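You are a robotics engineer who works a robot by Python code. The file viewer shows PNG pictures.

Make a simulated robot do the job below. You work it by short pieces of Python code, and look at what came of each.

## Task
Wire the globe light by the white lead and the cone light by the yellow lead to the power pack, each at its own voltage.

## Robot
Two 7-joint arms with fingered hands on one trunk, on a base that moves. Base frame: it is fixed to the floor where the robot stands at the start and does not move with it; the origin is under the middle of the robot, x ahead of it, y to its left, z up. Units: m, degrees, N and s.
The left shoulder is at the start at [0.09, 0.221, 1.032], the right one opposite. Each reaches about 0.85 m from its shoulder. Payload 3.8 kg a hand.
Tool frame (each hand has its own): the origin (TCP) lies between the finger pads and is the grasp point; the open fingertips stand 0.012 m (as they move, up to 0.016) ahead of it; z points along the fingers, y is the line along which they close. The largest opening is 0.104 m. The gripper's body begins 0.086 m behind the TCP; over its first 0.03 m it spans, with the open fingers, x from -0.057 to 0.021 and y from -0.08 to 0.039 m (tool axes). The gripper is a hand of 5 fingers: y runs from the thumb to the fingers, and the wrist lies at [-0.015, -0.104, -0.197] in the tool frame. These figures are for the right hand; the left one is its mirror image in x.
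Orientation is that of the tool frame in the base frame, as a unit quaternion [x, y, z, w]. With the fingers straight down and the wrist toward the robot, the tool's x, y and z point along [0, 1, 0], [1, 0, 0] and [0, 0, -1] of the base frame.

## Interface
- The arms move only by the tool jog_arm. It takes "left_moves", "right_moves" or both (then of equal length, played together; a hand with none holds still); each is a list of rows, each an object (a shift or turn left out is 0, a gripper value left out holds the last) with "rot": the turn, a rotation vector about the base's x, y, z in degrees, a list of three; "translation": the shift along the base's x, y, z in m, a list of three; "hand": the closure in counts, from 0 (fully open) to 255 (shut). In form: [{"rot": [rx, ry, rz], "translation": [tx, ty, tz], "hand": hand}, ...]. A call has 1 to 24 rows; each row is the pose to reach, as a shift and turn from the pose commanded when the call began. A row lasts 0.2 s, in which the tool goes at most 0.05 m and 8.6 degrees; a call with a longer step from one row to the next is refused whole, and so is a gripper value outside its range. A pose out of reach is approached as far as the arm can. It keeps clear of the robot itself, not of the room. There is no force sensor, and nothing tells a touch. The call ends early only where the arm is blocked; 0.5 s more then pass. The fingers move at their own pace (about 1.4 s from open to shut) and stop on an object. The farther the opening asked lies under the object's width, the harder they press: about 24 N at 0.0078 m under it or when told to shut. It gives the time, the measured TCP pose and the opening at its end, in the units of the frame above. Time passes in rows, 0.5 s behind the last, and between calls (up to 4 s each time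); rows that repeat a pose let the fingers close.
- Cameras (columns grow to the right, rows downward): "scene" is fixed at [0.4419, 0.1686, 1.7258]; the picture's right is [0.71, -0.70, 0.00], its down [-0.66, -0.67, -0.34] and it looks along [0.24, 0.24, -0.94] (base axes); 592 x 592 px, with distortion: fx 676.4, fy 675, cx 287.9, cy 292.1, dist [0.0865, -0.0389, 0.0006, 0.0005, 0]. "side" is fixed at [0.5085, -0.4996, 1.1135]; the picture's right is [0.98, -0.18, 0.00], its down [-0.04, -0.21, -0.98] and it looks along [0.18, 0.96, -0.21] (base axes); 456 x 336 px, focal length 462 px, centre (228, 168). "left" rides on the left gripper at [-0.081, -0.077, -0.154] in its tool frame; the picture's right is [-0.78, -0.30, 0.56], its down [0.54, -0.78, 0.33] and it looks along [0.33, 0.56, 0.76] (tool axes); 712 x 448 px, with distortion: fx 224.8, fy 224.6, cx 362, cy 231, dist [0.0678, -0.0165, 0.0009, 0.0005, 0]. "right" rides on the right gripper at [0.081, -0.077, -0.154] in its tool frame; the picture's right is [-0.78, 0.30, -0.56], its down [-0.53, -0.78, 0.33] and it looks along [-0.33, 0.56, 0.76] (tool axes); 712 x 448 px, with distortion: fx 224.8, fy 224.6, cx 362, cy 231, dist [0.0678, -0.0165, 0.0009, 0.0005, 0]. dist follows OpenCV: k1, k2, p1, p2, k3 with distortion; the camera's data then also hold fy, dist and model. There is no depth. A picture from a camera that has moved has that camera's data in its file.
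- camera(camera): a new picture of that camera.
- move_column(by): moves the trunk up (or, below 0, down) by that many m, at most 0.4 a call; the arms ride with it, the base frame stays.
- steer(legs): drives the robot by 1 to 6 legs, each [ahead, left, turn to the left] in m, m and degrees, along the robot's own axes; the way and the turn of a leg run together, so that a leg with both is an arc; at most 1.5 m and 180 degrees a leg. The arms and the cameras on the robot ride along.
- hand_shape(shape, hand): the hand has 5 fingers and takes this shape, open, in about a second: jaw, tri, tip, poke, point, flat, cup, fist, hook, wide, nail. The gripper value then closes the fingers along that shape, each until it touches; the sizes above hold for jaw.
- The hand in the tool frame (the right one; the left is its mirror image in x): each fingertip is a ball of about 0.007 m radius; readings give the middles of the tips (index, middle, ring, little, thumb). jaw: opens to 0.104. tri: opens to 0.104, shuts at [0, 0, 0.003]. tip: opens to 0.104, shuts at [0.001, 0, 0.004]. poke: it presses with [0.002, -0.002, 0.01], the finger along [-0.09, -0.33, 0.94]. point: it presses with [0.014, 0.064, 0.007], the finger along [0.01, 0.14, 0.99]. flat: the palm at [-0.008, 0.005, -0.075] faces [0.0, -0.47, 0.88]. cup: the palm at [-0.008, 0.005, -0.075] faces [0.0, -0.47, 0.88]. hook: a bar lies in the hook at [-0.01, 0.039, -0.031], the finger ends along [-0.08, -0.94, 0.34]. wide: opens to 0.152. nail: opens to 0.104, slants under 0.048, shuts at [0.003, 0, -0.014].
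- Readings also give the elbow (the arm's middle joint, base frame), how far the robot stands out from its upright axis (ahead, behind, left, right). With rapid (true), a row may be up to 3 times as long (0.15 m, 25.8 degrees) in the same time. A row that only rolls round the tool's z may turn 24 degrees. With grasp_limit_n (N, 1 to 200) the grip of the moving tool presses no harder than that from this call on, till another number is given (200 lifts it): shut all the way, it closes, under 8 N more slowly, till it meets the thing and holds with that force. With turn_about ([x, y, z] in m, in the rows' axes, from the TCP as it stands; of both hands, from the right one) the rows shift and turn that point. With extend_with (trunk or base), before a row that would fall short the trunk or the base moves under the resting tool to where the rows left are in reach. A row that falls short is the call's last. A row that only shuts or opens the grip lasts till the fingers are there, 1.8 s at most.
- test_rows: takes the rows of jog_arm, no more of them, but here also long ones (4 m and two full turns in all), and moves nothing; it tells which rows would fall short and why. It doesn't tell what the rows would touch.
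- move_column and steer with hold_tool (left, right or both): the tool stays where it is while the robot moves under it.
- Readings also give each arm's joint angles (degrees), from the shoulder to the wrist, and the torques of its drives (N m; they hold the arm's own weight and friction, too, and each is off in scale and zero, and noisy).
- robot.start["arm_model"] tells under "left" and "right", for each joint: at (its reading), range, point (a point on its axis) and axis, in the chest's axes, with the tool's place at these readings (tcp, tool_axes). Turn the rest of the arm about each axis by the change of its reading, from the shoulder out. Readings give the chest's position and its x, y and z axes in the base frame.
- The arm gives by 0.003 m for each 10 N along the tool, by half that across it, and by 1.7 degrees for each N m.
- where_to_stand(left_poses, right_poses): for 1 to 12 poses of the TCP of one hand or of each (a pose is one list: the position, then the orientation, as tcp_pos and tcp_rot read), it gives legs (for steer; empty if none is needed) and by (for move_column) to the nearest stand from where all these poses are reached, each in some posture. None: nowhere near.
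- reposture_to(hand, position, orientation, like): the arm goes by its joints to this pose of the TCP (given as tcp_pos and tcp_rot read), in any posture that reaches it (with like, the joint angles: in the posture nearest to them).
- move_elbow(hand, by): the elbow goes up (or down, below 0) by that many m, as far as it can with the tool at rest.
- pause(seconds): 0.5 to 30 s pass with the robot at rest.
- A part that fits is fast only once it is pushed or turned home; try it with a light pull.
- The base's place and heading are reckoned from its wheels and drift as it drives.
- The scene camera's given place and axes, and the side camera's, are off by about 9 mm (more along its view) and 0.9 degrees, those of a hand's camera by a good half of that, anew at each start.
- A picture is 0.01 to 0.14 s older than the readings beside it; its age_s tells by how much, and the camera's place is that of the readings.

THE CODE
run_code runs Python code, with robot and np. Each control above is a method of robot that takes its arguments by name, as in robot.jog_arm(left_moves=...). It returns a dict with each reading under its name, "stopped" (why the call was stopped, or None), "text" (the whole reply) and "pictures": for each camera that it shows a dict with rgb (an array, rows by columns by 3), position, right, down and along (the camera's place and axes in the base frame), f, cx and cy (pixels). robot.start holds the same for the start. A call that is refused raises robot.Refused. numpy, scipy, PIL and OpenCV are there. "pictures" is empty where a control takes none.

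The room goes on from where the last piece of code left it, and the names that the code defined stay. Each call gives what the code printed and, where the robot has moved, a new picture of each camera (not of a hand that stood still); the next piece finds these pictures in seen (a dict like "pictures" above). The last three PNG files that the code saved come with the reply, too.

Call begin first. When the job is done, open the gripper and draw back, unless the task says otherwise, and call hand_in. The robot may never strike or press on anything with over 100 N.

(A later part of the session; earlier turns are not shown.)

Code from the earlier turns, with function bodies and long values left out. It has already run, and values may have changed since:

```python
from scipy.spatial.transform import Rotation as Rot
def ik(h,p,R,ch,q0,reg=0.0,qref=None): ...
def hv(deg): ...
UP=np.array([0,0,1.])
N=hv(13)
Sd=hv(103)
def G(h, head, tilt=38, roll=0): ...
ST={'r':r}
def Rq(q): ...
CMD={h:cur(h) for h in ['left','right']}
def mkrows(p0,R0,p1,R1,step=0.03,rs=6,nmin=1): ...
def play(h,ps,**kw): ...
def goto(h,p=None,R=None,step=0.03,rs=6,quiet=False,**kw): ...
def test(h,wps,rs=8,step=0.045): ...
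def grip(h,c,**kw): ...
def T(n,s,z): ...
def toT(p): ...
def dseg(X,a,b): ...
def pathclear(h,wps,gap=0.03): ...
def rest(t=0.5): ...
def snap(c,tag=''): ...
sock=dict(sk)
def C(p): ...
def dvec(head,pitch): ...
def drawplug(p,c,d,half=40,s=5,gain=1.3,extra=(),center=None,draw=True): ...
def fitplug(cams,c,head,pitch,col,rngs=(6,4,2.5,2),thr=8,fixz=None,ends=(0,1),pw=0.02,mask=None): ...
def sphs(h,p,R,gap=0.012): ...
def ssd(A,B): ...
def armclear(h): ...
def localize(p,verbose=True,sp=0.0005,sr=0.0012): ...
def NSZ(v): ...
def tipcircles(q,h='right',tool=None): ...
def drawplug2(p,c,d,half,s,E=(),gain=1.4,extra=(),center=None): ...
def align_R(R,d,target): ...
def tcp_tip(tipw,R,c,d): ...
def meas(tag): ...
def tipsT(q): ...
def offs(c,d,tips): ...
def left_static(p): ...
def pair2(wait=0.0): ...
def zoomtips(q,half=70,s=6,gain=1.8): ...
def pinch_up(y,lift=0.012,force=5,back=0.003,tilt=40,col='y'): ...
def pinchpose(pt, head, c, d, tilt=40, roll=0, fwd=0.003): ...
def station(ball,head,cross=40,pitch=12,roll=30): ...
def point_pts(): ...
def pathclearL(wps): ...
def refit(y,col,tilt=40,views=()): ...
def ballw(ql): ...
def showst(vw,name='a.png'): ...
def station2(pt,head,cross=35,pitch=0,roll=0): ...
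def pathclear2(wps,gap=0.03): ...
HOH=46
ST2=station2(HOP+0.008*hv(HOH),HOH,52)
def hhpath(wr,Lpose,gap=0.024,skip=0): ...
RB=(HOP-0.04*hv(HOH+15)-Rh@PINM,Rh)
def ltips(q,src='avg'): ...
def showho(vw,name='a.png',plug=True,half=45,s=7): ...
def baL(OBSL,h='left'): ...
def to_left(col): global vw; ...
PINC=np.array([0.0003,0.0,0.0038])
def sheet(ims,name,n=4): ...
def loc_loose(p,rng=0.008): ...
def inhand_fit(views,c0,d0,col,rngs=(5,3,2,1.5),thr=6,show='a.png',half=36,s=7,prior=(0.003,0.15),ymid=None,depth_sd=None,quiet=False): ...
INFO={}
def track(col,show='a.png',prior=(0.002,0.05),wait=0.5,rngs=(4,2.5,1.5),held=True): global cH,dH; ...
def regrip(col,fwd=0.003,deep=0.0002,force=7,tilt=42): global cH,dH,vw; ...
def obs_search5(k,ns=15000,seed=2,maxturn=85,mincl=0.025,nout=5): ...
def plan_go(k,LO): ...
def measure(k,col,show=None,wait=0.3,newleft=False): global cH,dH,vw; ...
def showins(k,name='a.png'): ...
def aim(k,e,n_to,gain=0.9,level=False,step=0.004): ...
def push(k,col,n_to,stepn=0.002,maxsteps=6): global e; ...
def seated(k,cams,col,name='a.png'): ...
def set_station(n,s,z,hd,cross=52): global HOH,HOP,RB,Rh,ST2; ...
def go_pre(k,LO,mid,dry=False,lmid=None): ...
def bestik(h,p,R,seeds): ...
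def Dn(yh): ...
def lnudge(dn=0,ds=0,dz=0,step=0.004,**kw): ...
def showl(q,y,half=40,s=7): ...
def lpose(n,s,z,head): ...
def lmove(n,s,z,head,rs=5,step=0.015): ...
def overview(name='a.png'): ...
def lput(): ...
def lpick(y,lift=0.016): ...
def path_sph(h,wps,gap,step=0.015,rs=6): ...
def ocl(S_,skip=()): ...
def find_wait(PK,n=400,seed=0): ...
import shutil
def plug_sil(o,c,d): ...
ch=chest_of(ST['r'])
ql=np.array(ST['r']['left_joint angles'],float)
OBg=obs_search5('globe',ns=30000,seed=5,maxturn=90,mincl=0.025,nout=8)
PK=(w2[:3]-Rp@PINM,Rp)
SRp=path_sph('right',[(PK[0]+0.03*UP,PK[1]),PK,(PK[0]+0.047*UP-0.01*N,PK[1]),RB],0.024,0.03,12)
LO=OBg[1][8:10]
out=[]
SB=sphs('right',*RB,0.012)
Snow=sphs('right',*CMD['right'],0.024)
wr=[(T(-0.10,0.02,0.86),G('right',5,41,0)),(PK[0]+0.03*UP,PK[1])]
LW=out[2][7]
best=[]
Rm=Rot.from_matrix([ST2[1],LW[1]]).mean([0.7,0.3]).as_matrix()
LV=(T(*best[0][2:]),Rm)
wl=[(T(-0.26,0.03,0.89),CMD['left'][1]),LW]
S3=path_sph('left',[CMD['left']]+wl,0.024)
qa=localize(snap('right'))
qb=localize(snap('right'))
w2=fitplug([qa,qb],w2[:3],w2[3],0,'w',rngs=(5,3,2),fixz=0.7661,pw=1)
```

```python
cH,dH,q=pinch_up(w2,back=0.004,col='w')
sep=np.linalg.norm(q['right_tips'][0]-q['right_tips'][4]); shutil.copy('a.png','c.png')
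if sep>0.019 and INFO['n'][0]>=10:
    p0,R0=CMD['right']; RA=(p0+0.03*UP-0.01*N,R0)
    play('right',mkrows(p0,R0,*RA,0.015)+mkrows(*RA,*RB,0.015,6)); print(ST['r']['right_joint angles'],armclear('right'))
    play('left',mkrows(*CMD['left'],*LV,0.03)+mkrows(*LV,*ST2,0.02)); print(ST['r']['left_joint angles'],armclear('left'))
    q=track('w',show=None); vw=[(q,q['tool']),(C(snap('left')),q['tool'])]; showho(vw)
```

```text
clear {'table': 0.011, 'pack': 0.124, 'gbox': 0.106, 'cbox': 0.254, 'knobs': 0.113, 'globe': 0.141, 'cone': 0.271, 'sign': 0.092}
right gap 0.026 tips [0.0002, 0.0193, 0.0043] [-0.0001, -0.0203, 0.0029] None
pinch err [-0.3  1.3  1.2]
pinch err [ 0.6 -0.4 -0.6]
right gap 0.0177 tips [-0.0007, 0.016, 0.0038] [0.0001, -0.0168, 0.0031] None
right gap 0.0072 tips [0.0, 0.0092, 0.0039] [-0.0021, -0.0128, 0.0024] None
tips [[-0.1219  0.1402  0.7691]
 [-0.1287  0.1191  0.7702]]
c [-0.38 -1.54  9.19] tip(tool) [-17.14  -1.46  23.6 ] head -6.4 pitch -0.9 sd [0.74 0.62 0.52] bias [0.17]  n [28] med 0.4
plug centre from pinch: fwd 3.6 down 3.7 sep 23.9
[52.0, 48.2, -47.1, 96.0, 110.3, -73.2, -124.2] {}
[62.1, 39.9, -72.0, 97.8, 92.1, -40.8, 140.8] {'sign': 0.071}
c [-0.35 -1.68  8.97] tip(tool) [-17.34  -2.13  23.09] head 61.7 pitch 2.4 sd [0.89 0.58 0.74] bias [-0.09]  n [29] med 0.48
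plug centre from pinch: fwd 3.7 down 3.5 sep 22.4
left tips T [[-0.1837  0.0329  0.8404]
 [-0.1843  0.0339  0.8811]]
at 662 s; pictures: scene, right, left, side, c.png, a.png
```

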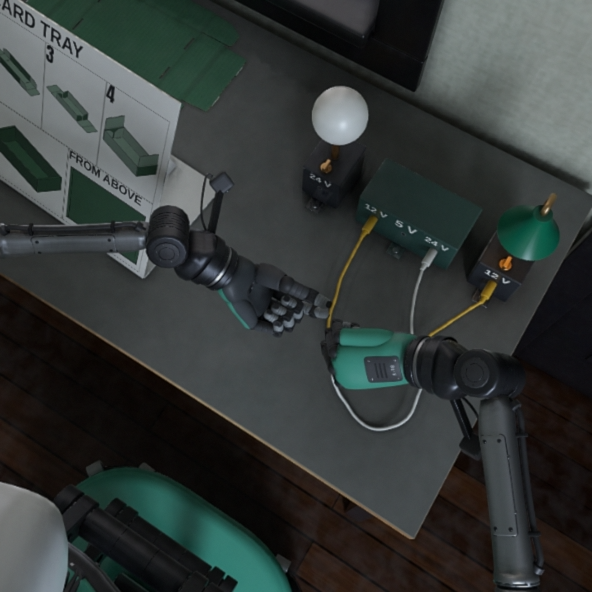

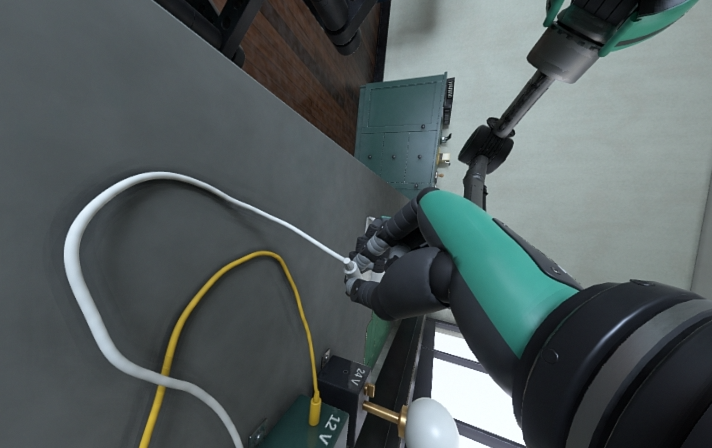

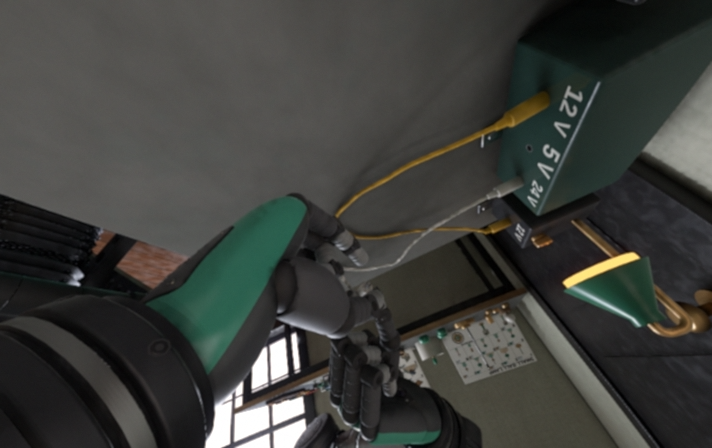

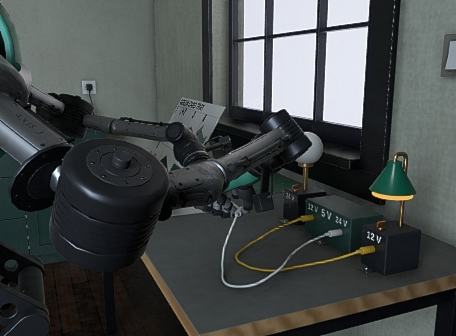

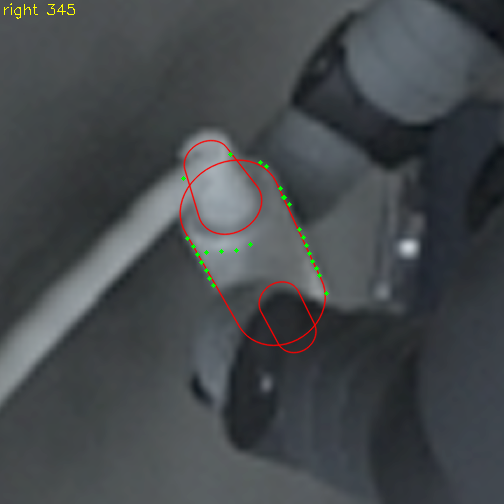

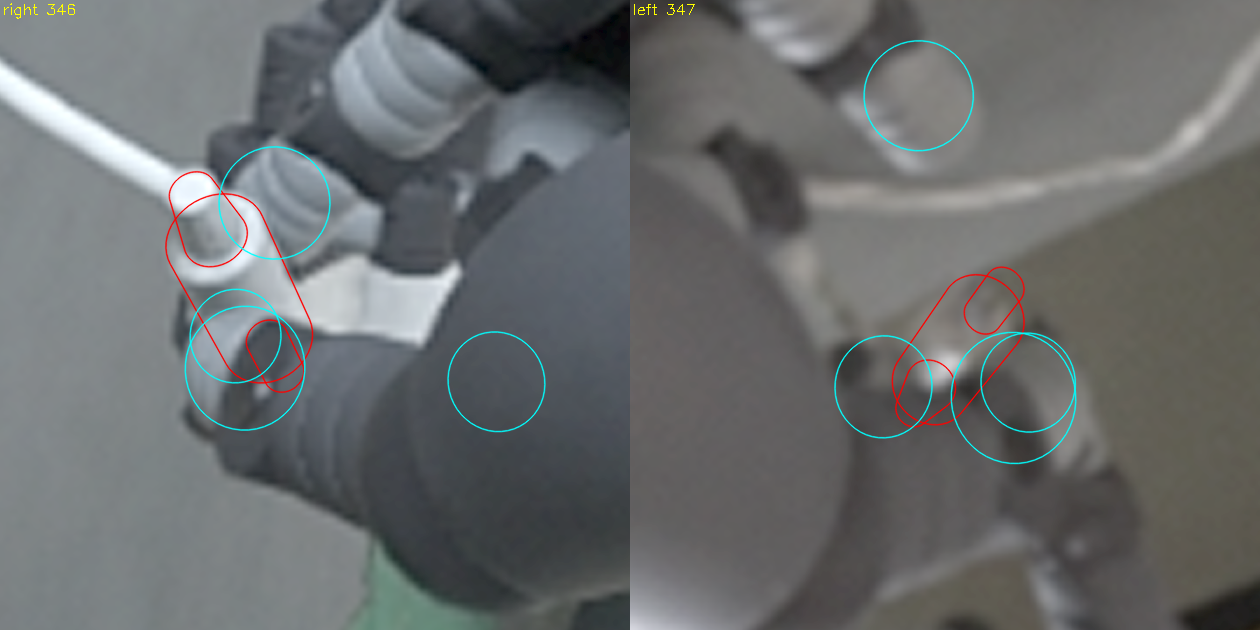

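```python
to_left('w'); showho(vw)
```

```text
plug front - left pinch [-15.3 -39.1  -3.7]
c [-0.16 -1.68  8.93] tip(tool) [-17.38  -2.09  22.78] head 61.8 pitch 3.2 sd [0.53 0.42 0.51] bias [0.07]  n [27] med 0.44
plug centre from pinch: fwd 3.5 down 3.7 sep 22.4
plug front - left pinch [ 0.4  0.7 -0.1]
final [ 0.4  0.7 -0.1]
left tips T [[-0.1837  0.0331  0.8404]
 [-0.1844  0.034   0.8811]]
at 664 s; pictures: scene, right, side, a.png
```

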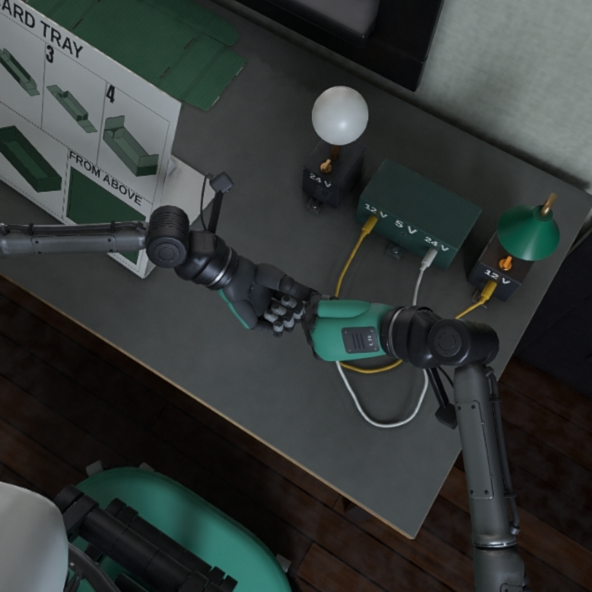

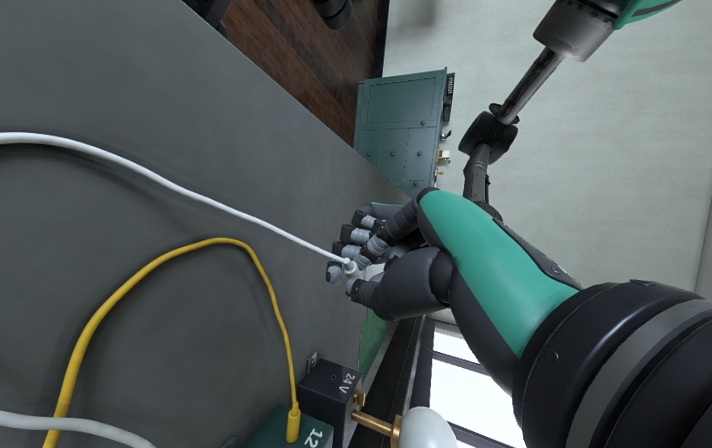

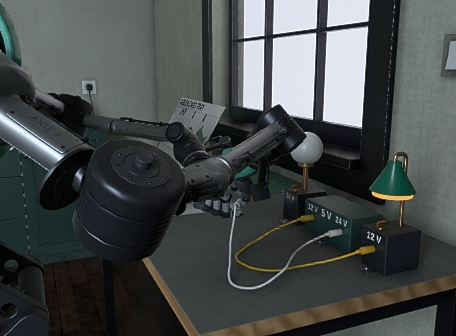

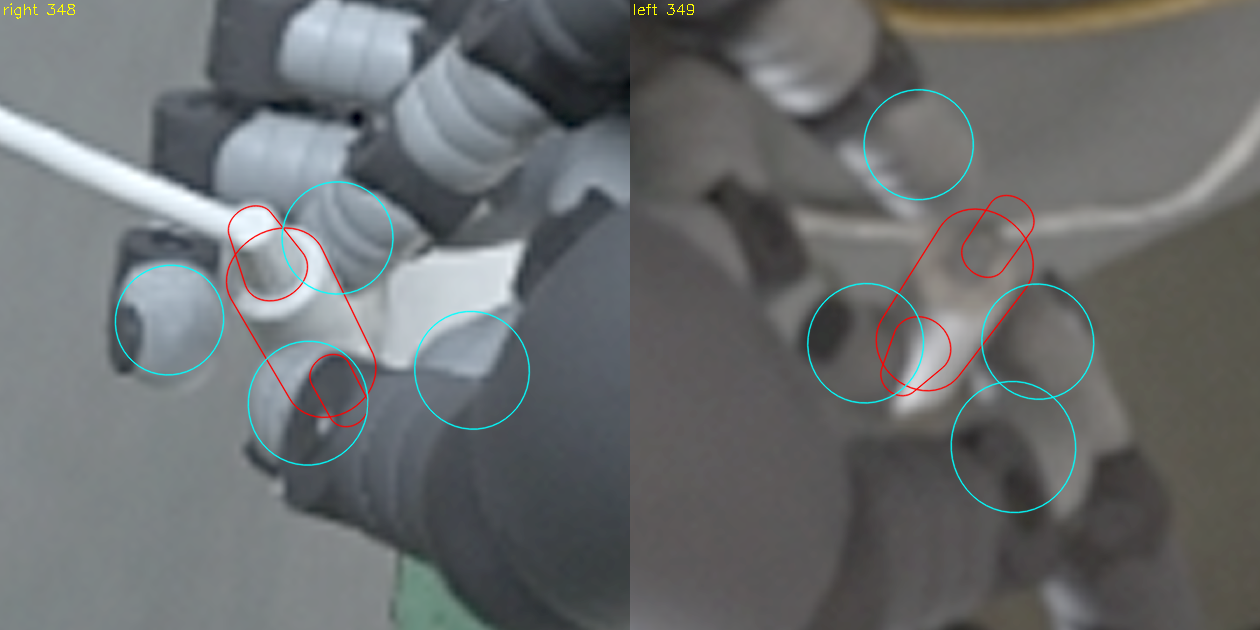

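```python
t0,R0_=vw[0][1]; cw0=t0+R0_@cH; dw0=R0_@dH
grip('left',255,grasp_limit_n=6); rest(1.0); lt=np.array(ST['r']['left_fingertips']); ls=np.linalg.norm(lt[0]-lt[4]); print('left sep',ls.round(4),lt[[0,4]])
q=localize(snap('right'),False); vw=[(q,q['tool']),(C(snap('left')),q['tool'])]; b=showho(vw)
v=cw0-b.mean(0); print('plug centre - left pinch: along',(v@dw0*1000).round(1),'lateral',np.round(NSZ(v-dw0*(v@dw0))*1000,1))
```

```text
left gap 0.0099 tips [-0.0023, 0.0095, 0.003] [0.0005, -0.0123, 0.0024] None
left sep 0.0224 [[-0.0006  0.01    0.004 ]
 [ 0.0005 -0.0123  0.0024]]
left tips T [[-0.1835  0.0327  0.8503]
 [-0.1849  0.0339  0.8726]]
plug centre - left pinch: along -4.8 lateral [ 0.1 -0.1 -0.8]
at 666 s; pictures: scene, left, side, a.png
```

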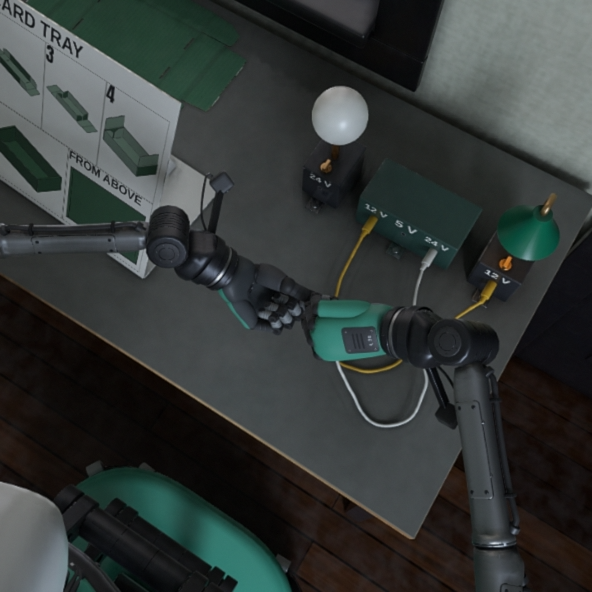

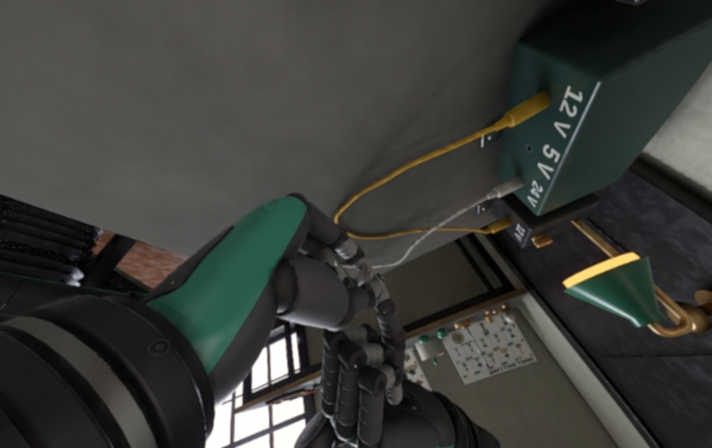

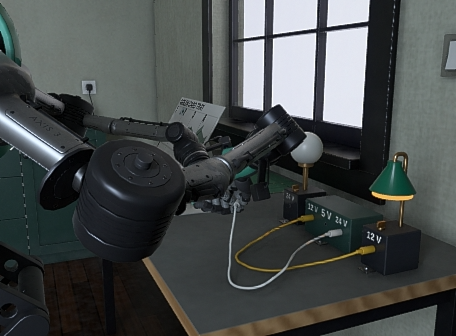

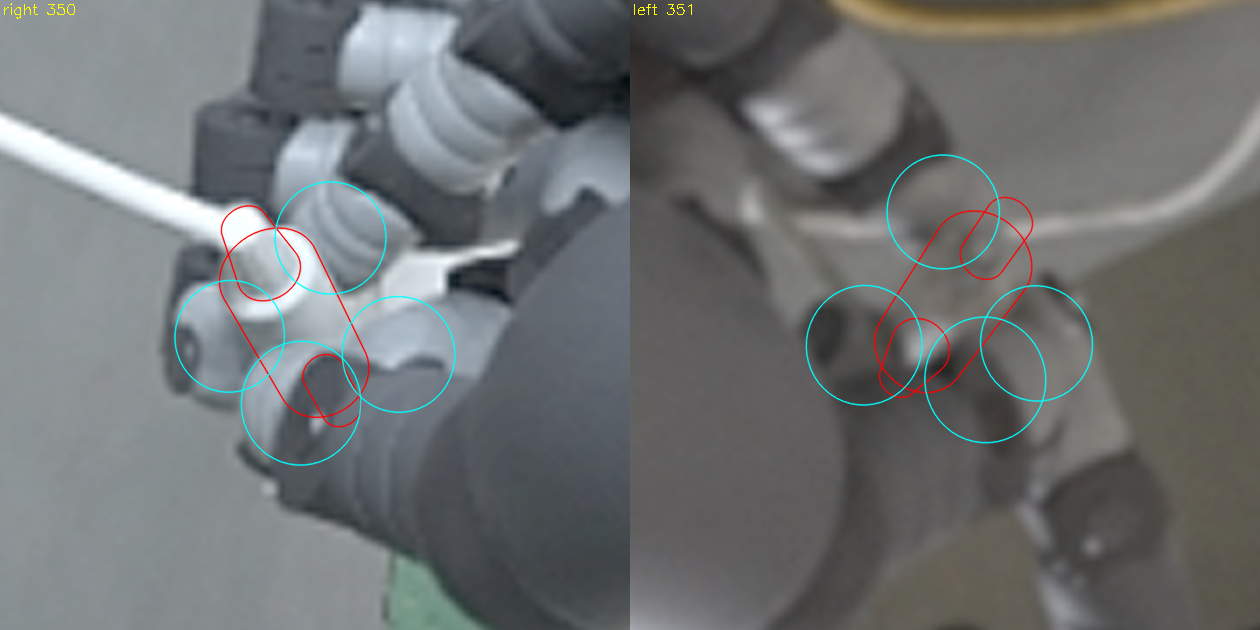

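```python
grip('right',204); rest(); q=localize(snap('right'),False); t,R=q['tool']; ql=C(snap('left')); b=ltips(ql)
print('left sep',np.linalg.norm(b[0]-b[1]),toT(b))
cH,dH=inhand_fit([(q,q['tool'])],R.T@(cw0-t),R.T@dw0,'w',show='b.png',prior=(0.001,0.05),rngs=(4,3,2,1.5),depth_sd=0.0001,half=30,s=14); offs(cH,dH,q['right_tips'])
v=t+R@cH-b.mean(0); dw=R@dH; print('plug centre - left pinch: along',(v@dw*1000).round(1),'lateral',np.round(NSZ(v-dw*(v@dw))*1000,1))
```

```text
right gap 0.0195 tips [-0.0003, 0.0177, 0.0048] [-0.0001, -0.0194, 0.0034] None
left sep 0.022384369546627838 [[-0.1836  0.0329  0.8504]
 [-0.185   0.034   0.8727]]
c [-1.05 -1.09  8.27] tip(tool) [-18.6   -1.76  21.69] head 61.1 pitch 4.6 sd [0.31 0.2  0.36] bias [0.1]  n [27] med 0.4
plug centre from pinch: fwd 3.6 down 3.7 sep 35.4
plug centre - left pinch: along -4.6 lateral [-0.2  0.1  0.3]
at 668 s; pictures: scene, right, side, b.png
```

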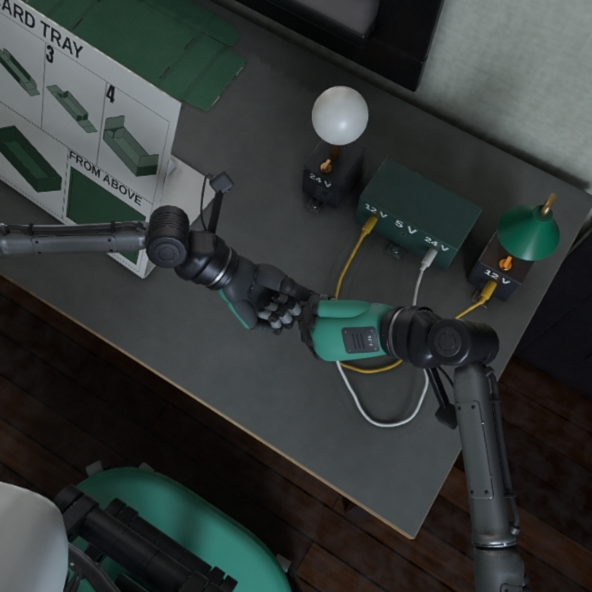

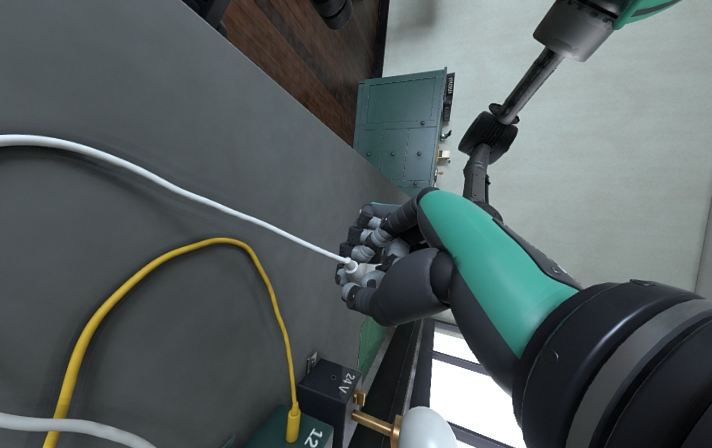

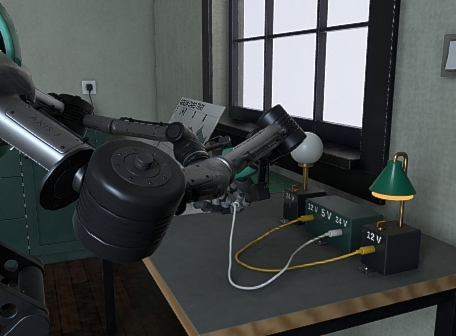

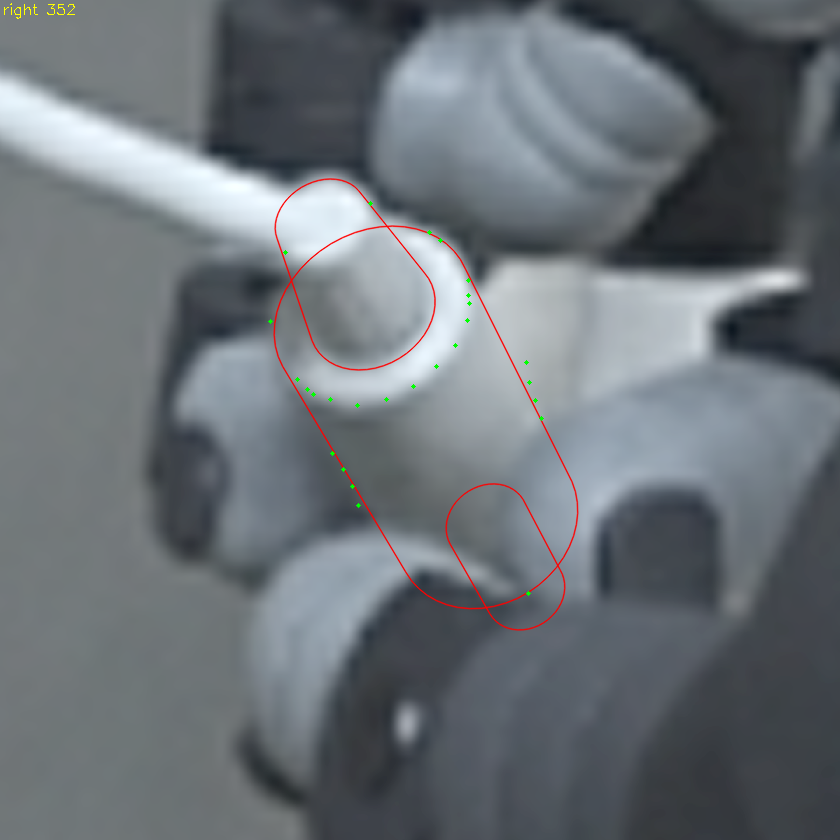

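```python
regrip('w',deep=0.0006,fwd=0.0038)
```

```text
right gap 0.0193 tips [-0.0002, 0.017, 0.0039] [-0.0007, -0.0184, 0.0025] None
c [-1.14 -1.05  8.21] tip(tool) [-18.87  -1.66  21.39] head 61.2 pitch 5.4 sd [0.29 0.19 0.34] bias [0.14]  n [35] med 0.45
plug centre from pinch: fwd 3.5 down 3.6 sep 35.4
left gap 0.0079 [-0.0006, 0.01, 0.004] [0.0005, -0.0123, 0.0024]
pinch - aim [-0.9  0.4  3.3]
c [-1.72  2.72  6.89] tip(tool) [-17.91   3.55  21.91] head 63.2 pitch 4.6 sd [0.31 0.21 0.46] bias [-0.01]  n [28] med 0.32
pinch - aim [ 2.  -1.6  1.4]
c [-2.93 -1.07  5.79] tip(tool) [-18.74  -0.14  21.21] head 63.5 pitch 3.1 sd [0.32 0.21 0.4 ] bias [0.03]  n [27] med 0.3
pinch - aim [-0.8  0.9 -0.2]
c [-3.79 -0.22  5.74] tip(tool) [-20.     0.06  20.75] head 61.7 pitch 4.5 sd [0.31 0.2  0.46] bias [-0.01]  n [25] med 0.27
pinch - aim [-0.5 -0.1 -0.8]
right gap 0.0073 tips [0.0012, 0.0105, 0.0043] [-0.0003, -0.0111, 0.0029] None
c [-3.72 -0.21  5.58] tip(tool) [-18.75  -0.6   21.78] head 60.1 pitch 0.1 sd [1.02 0.66 0.63] bias [-0.09]  n [21] med 0.51
plug centre from pinch: fwd 4.3 down -1.7 sep 21.7
[[ 0.0012  0.0105  0.0043]
 [-0.0003 -0.0111  0.0029]]
at 675 s; pictures: scene, right, side, a.png
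```

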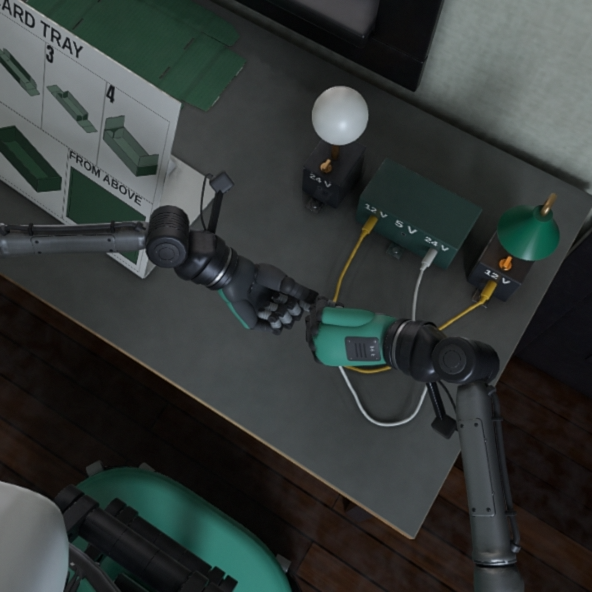

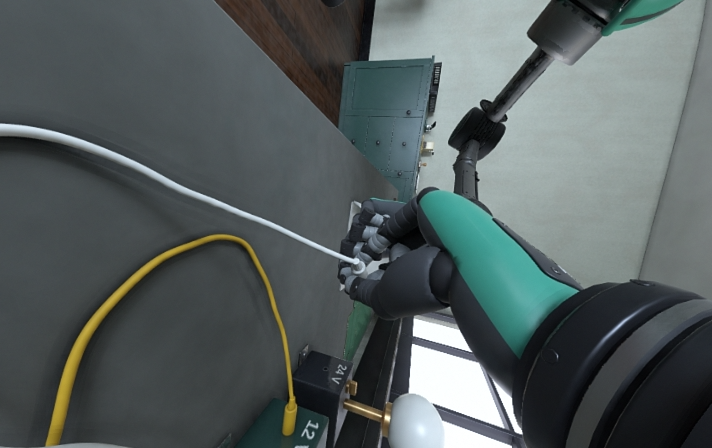

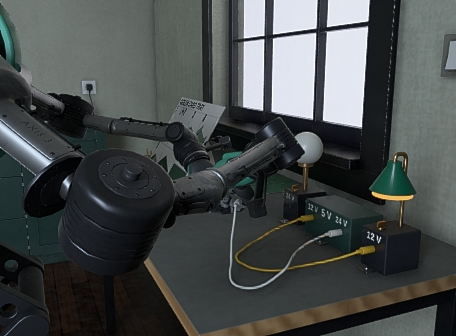

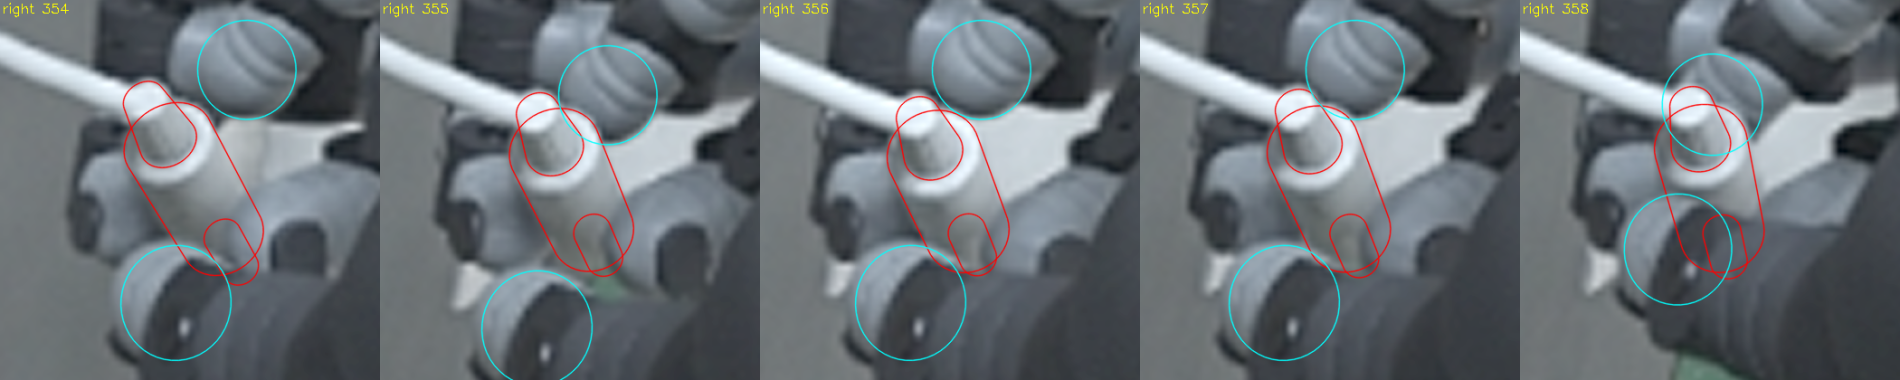

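```python
def regrip2(col,fwd=0.0038,deep=0.0003,force=7,d0=None):
    global cH,dH
    if d0 is not None: dH=d0
    grip('right',204); q=track(col,show=None,rngs=(5,3,2),held=False); ims=[]
    for it in range(8):
        t,R=q['tool']; cw=t+R@cH; dw=R@dH
        aim_=cw-dw*fwd-UP*deep; e=t+R@PINC-aim_; print('pinch - aim',np.round(NSZ(e)*1000,1))
        if np.linalg.norm(e)<0.0013 and abs(e[2])<0.00035: break
        goto('right',CMD['right'][0]-0.7*e,step=0.002,quiet=True); rest(); q=localize(snap('right'),False); t,R=q['tool']
        cH,dH=inhand_fit([(q,q['tool'])],R.T@(cw-t),R.T@dw,col,show=None,prior=(0.001,0.03),rngs=(3,2,1.5),depth_sd=0.0001)
    t,R=q['tool']; ims.append(drawplug2(q,t+R@cH,R@dH,28,11,extra=tipcircles(q,tool=q['tool'])))
    grip('right',255,grasp_limit_n=force); q=track(col,show=None,wait=1.0,prior=(0.001,0.02)); t,R=q['tool']
    ims.append(drawplug2(q,t+R@cH,R@dH,28,11,extra=tipcircles(q,tool=q['tool']))); sheet(ims,'a.png',2); print(q['right_tips'][[0,4]])
d0=np.array([-0.733,0.013,0.679]); regrip2('w',d0=d0/np.linalg.norm(d0))
```

```text
right gap 0.0195 tips [0.0, 0.0179, 0.0043] [0.0003, -0.0191, 0.0028] None
c [-4.36 -0.35  5.31] tip(tool) [-20.7   -0.62  20.18] head 60.3 pitch 5.0 sd [0.31 0.21 0.55] bias [0.1]  n [27] med 0.47
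plug centre from pinch: fwd 4.5 down -1.7 sep 37.0
pinch - aim [-0.6 -0.1 -1.8]
c [-3.63 -0.34  5.59] tip(tool) [-20.43  -1.22  19.93] head 58.7 pitch 6.8 sd [0.24 0.17 0.37] bias [0.09]  n [30] med 0.61
pinch - aim [-0.3 -0.  -0.9]
c [-2.5   0.2   6.18] tip(tool) [-19.43  -0.56  20.36] head 59.0 pitch 7.4 sd [0.41 0.28 0.39] bias [0.16]  n [27] med 0.48
pinch - aim [ 0.3 -0.1  0.3]
right gap 0.0085 tips [0.0009, 0.011, 0.004] [-0.0002, -0.0109, 0.0032] None
c [-2.5   0.05  6.12] tip(tool) [-19.26  -0.78  20.5 ] head 58.8 pitch 6.7 sd [0.49 0.51 0.52] bias [0.15]  n [23] med 0.51
plug centre from pinch: fwd 3.8 down 0.1 sep 21.9
[[ 0.0009  0.011   0.004 ]
 [-0.0002 -0.0109  0.0032]]
at 682 s; pictures: scene, side, a.png
```

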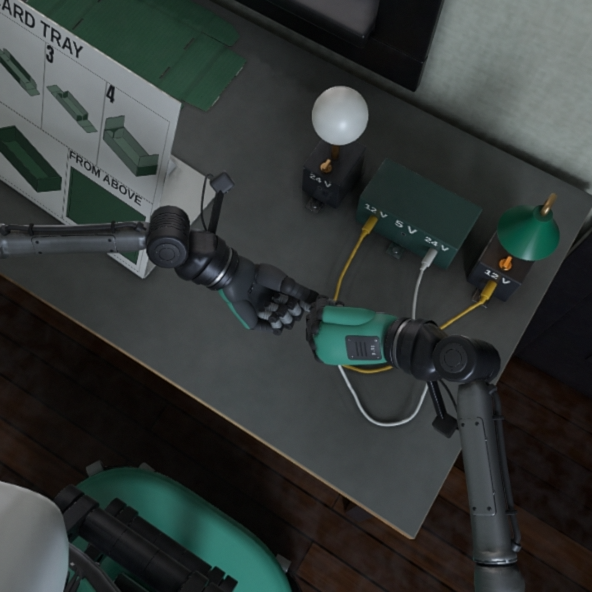

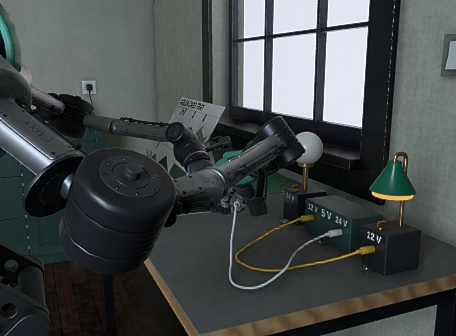

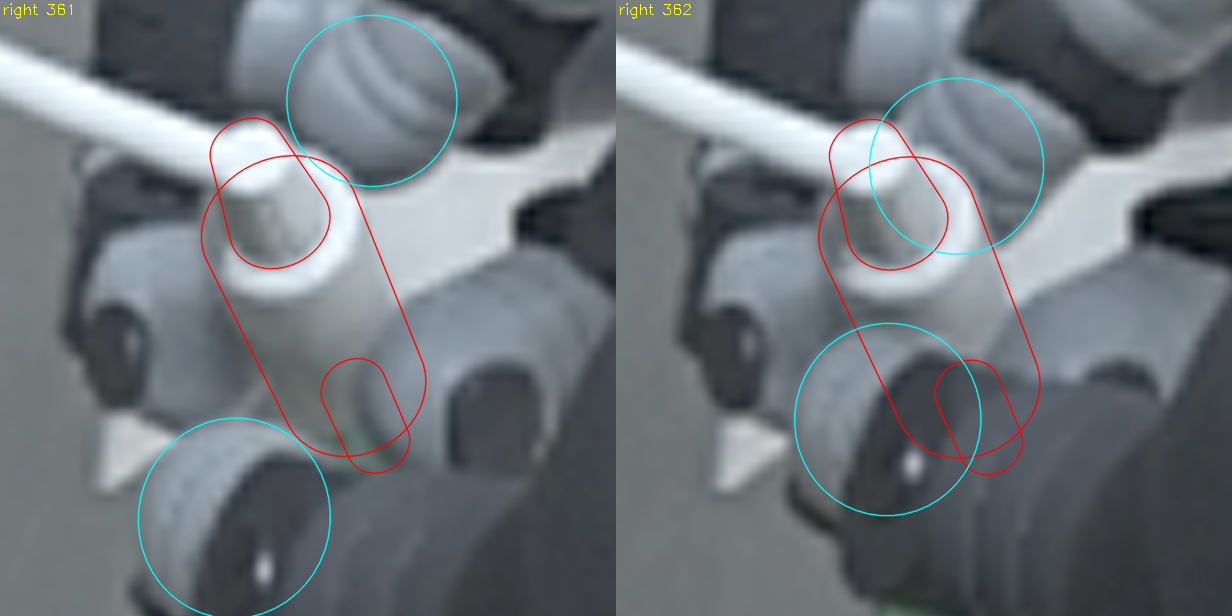

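```python
for mid in [(-0.21,-0.03,0.84,50),(-0.20,-0.045,0.83,45),(-0.19,-0.06,0.83,40)]:
    print(mid); go_pre('globe',LO,mid,dry=True,lmid=LV)
mid=(-0.20,-0.045,0.83,45); Rins=align_R(G('right',13,42,0),dH,N); Rm=align_R(G('right',mid[3],42,0),dH,hv(mid[3])); s0=toT(sock['globe'])[1]
wps=[(CMD['right'][0]-0.04*hv(HOH+15),CMD['right'][1]),(T(*mid[:3])-Rm@cH,Rm),(tcp_tip(T(-0.045,s0-0.005,0.805),Rins,cH,dH),Rins),(tcp_tip(sock['globe']+0.0095*N,Rins,cH,dH),Rins)]
S_=path_sph('right',wps,0.012); X=toT(S_[0])
print('to y1',(dseg(X,(-0.06,0.05,0.796),(0,0.051,0.8))-0.006-S_[1]).min().round(3),'to w1',(dseg(X,(-0.06,-0.049,0.796),(0,-0.049,0.8))-0.006-S_[1]).min().round(3))
test('left',[LV,LO])
```

```text
(-0.21, -0.03, 0.84, 50)
0.0351 0.0708 0.04 0.034 0.031 at home {'table': 0.033, 'pack': 0.039, 'gbox': 0.01, 'knobs': 0.021}
not run
(-0.2, -0.045, 0.83, 45)
0.0346 0.0708 0.048 0.034 0.031 at home {'table': 0.033, 'pack': 0.039, 'gbox': 0.01, 'knobs': 0.021}
not run
(-0.19, -0.06, 0.83, 40)
0.0346 0.0708 0.057 0.034 0.031 at home {'table': 0.033, 'pack': 0.039, 'gbox': 0.01, 'knobs': 0.021}
not run
to y1 0.041 to w1 0.096
every row is in reach
left fingertips at the last pose, as now bent (base frame): [[0.577, 0.442, 0.897], [0.545, 0.49, 0.927], [0.527, 0.488, 0.931], [0.515, 0.486, 0.935], [0.579, 0.437, 0.918]]
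at 682 s; pictures: scene, side
```

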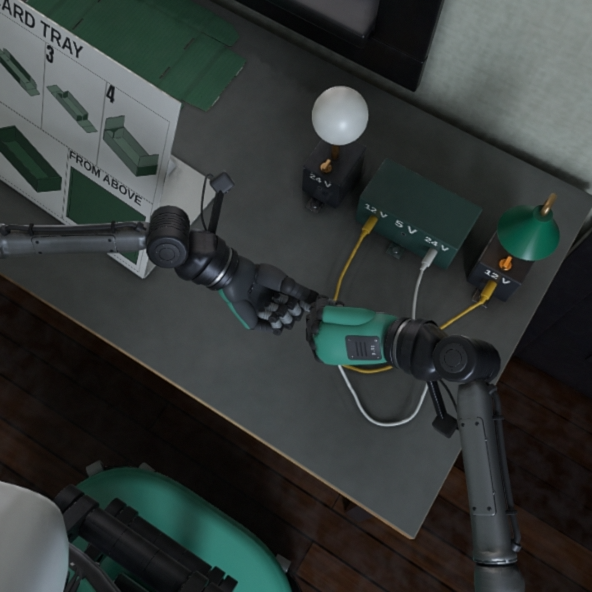

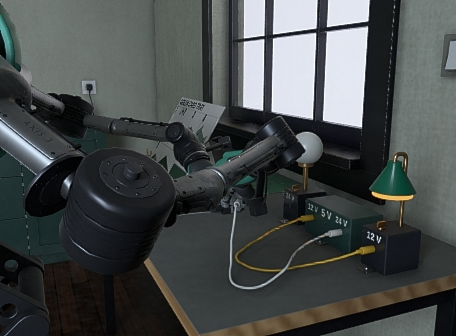

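```python
ok=go_pre('globe',LO,(-0.21,-0.03,0.84,50),lmid=LV)
if ok:
    print(ST['r']['right_joint angles'],armclear('right'),armclear('left'),ST['r']['stopped'])
    q=track('w',show=None,prior=(0.001,0.06))
    e=measure('globe','w',newleft=True,show='b.png'); showins('globe')
```

```text
0.0351 0.0708 0.04 0.034 0.031 at home {'table': 0.033, 'pack': 0.039, 'gbox': 0.01, 'knobs': 0.021}
left gap 0.0269 tips [-0.0008, 0.02, 0.0042] [-0.0015, -0.0213, 0.0029] None
[62.1, 12.0, -59.7, 65.5, 59.1, -39.6, -67.7] {} {} None
c [-1.94 -0.2   6.08] tip(tool) [-18.4   -1.26  20.79] head 12.5 pitch -1.1 sd [0.55 0.88 0.62] bias [0.21]  n [31] med 0.34
plug centre from pinch: fwd 3.7 down 0.4 sep 22.9
loc left 2 [ 1.38  1.94  0.55  1.15 -0.93  0.84]
tip [-12.74   3.31  -1.46] yaw 4.2 pitch -3.4 | c [-1.1  0.4  5.6] off(n,s,z) [ 2.7  0.9 -0.6] | arm [0.8 1.4 0.3] [31, 2] [0.6  0.8  0.48] Lres [-0.01  0.03] sep 22.9 t 692.3
at 692 s; pictures: scene, right, left, side, b.png, a.png
```

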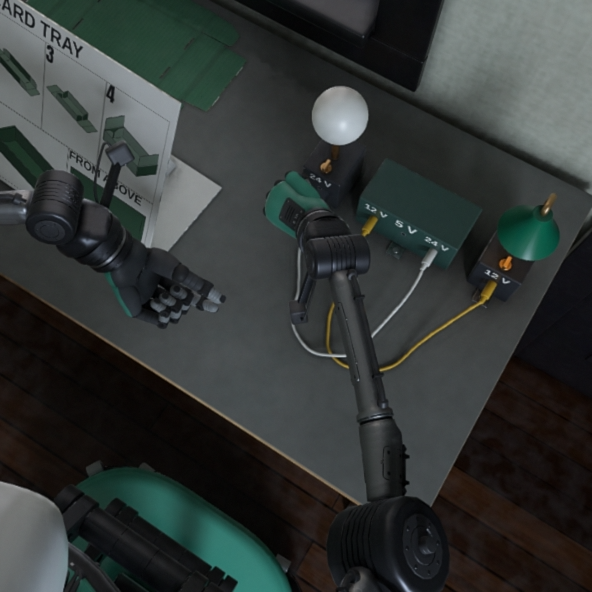

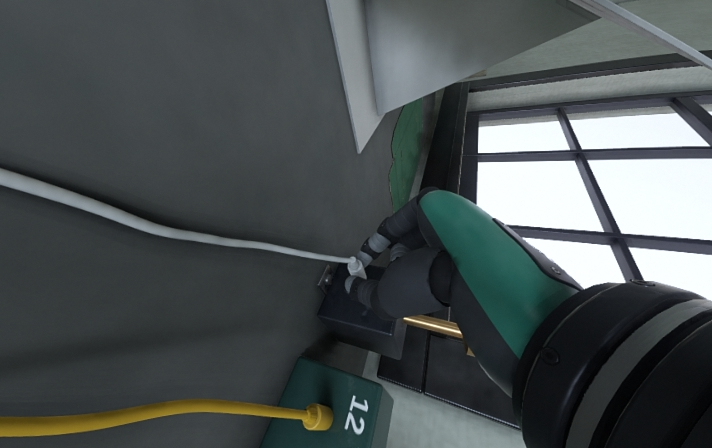

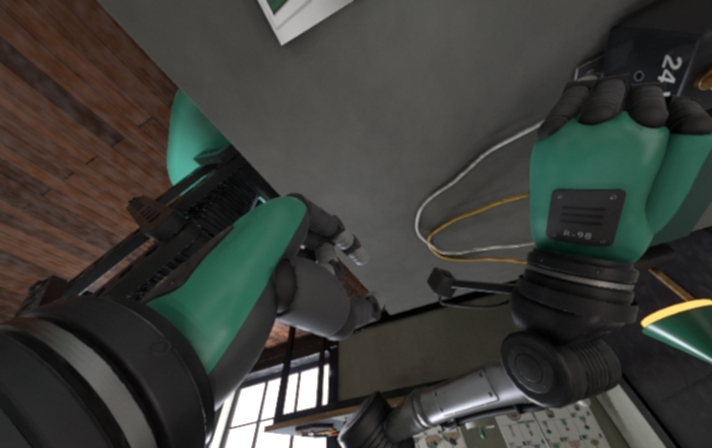

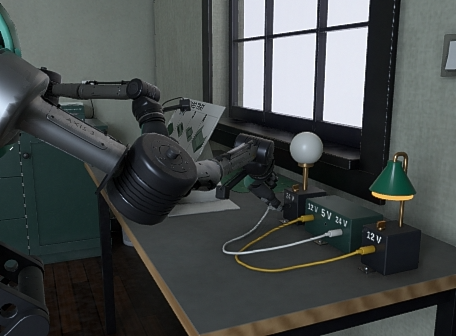

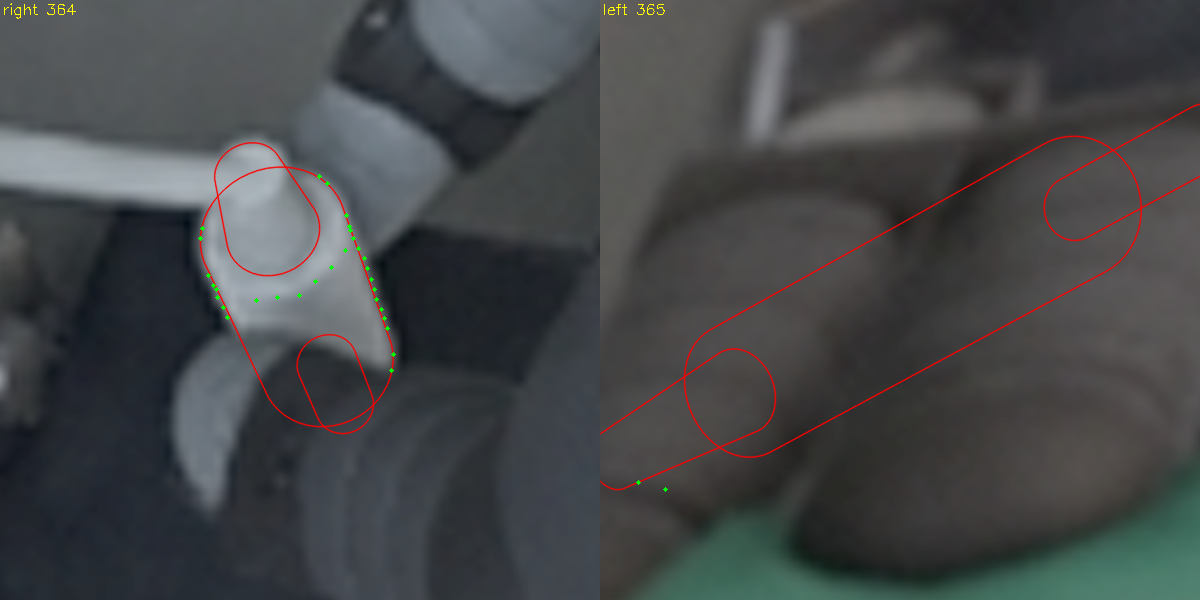

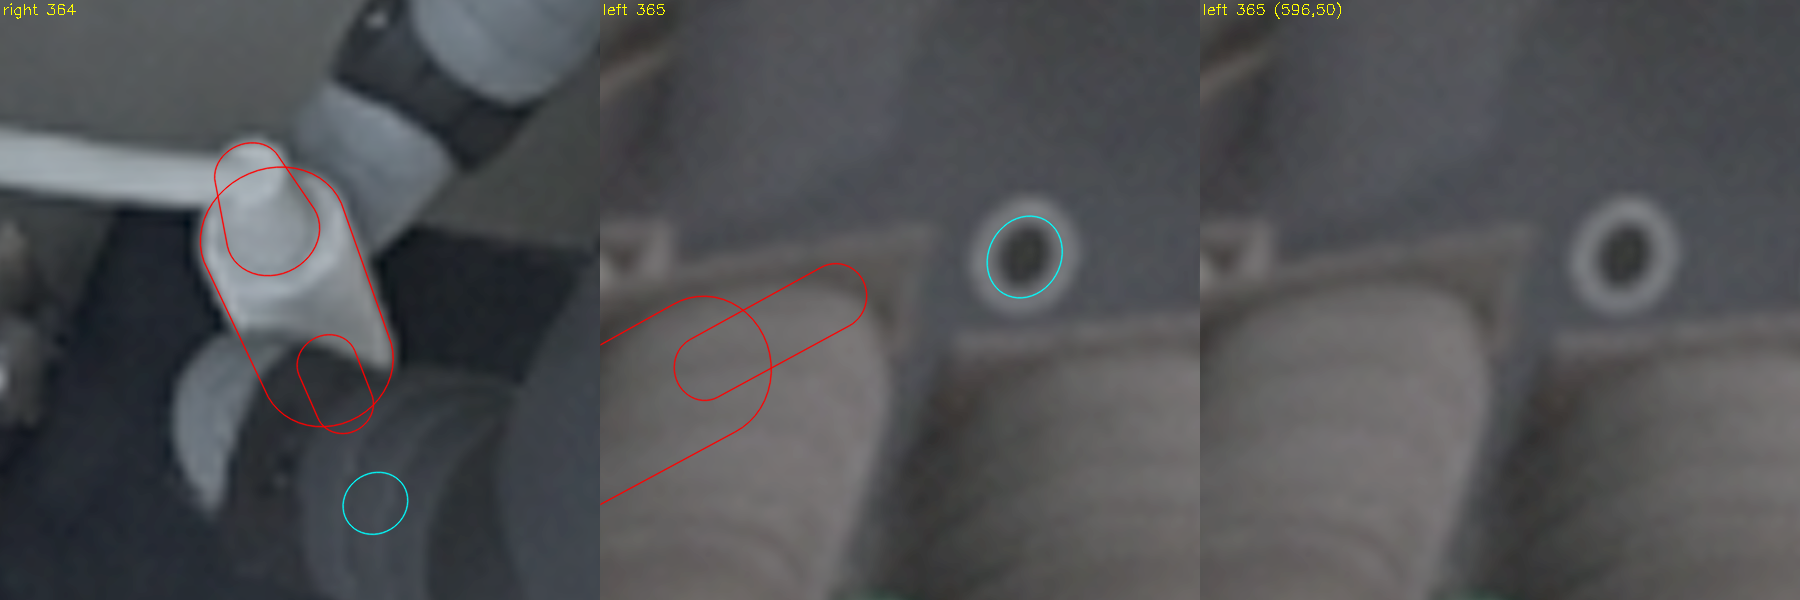

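```python
cH,dH=np.array([-1.94,-0.2,6.08])/1000,np.array([-16.46,-1.06,14.71]); dH/=np.linalg.norm(dH)
for roll in (18,25):
    Rr=Rot.from_rotvec(N*np.radians(roll)).as_matrix()@CMD['right'][1]
    print(roll,'wrist',np.round(NSZ(Rr@np.array([-0.015,-0.104,-0.197])),3))
    wps=[(tcp_tip(sock['globe']-0.02*N,CMD['right'][1],cH,dH),CMD['right'][1]),(tcp_tip(sock['globe']-0.02*N,Rr,cH,dH),Rr),(tcp_tip(sock['globe']+0.0095*N,Rr,cH,dH),Rr)]
    S_=path_sph('right',wps,0.012); X=toT(S_[0])
    print({k:v for k,v in ocl(S_).items() if v<0.06},'to y1',(dseg(X,(-0.06,0.05,0.796),(0,0.051,0.8))-0.006-S_[1]).min().round(3),'yellow cord',(dseg(X,(-0.06,0.05,0.796),(-0.2,0.03,0.765))-0.003-S_[1]).min().round(3),'white',(dseg(X,(-0.06,-0.049,0.796),(-0.22,0.0,0.77))-0.003-S_[1]).min().round(3))
    test('right',wps)
```

```text
18 wrist [-0.113 -0.152  0.118]
{'table': 0.031, 'pack': 0.036, 'gbox': 0.009, 'knobs': 0.021, 'globe': 0.039} to y1 0.036 yellow cord 0.04 white 0.052
every row is in reach
right fingertips at the last pose, as now bent (base frame): [[0.816, 0.508, 0.804], [0.791, 0.47, 0.85], [0.8, 0.466, 0.866], [0.807, 0.464, 0.876], [0.822, 0.487, 0.798]]
25 wrist [-0.113 -0.166  0.098]
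{'table': 0.029, 'pack': 0.035, 'gbox': 0.009, 'knobs': 0.02, 'globe': 0.039} to y1 0.029 yellow cord 0.03 white 0.038
every row is in reach
right fingertips at the last pose, as now bent (base frame): [[0.816, 0.507, 0.805], [0.792, 0.464, 0.847], [0.802, 0.458, 0.862], [0.809, 0.455, 0.871], [0.822, 0.487, 0.797]]
at 692 s; pictures: scene, side
```

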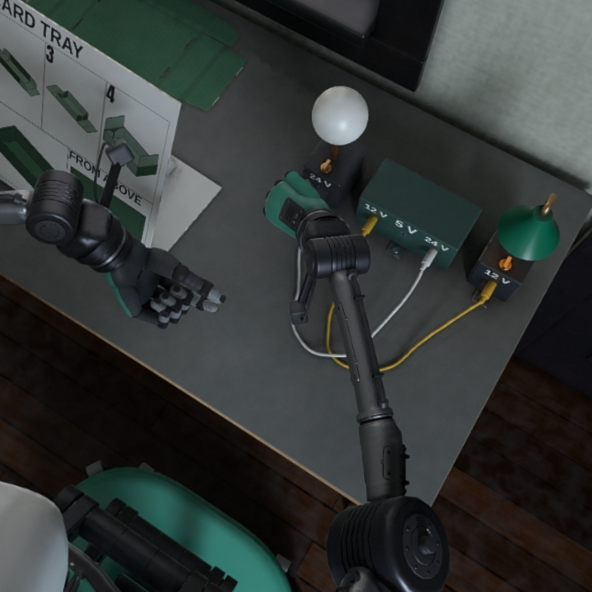

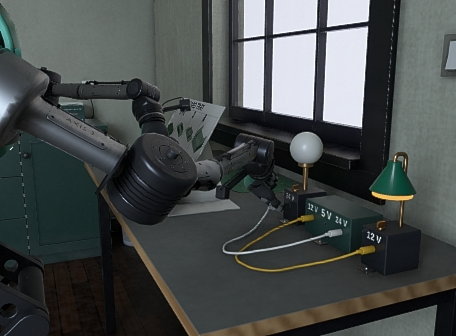

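```python
goto('right',*wps[0],step=0.005,quiet=True); goto('right',*wps[1],rs=4); goto('right',tcp_tip(sock['globe']-0.012*N,Rr,cH,dH),step=0.005,quiet=True); print(armclear('right'))
q=track('w',show=None,prior=(0.001,0.04)); _=localize(snap('right'))
e=measure('globe','w',newleft='y',show='b.png'); showins('globe')
```

```text
right at [0.7905 0.4888 0.8021] err mm [ 2.   0.1 -1.6] deg [-0.16 -0.21  0.15] q [49.8, 14.0, -46.5, 65.6, 93.3, -29.9, -99.5] elbow [0.4762, 0.0773, 0.9299] gap 0.0076
{}
c [-1.61  0.13  6.21] tip(tool) [-17.78  -0.73  21.25] head 14.0 pitch -1.9 sd [0.52 0.89 0.26] bias [0.19]  n [28] med 0.28
plug centre from pinch: fwd 4.1 down 0.1 sep 21.3
loc right 1 feat, shift mm [-0.14  0.57 -0.54] rms px 0.009 tool-cmd (n,s,z) mm [ 1.05  0.01 -0.26]
loc left 4 [ 1.36  1.94  0.69  1.49 -0.74  0.68]
tip [-13.96   2.62  -0.73] yaw 6.1 pitch -2.4 | c [0.3 0.1 4.4] off(n,s,z) [ 1.4 -0.2 -0.2] | arm [ 1.   0.  -0.3] [29, 25] [0.12 0.32 0.23] Lres [-0.    0.01] sep 21.3 t 696.5
at 697 s; pictures: scene, right, side, b.png, a.png
```

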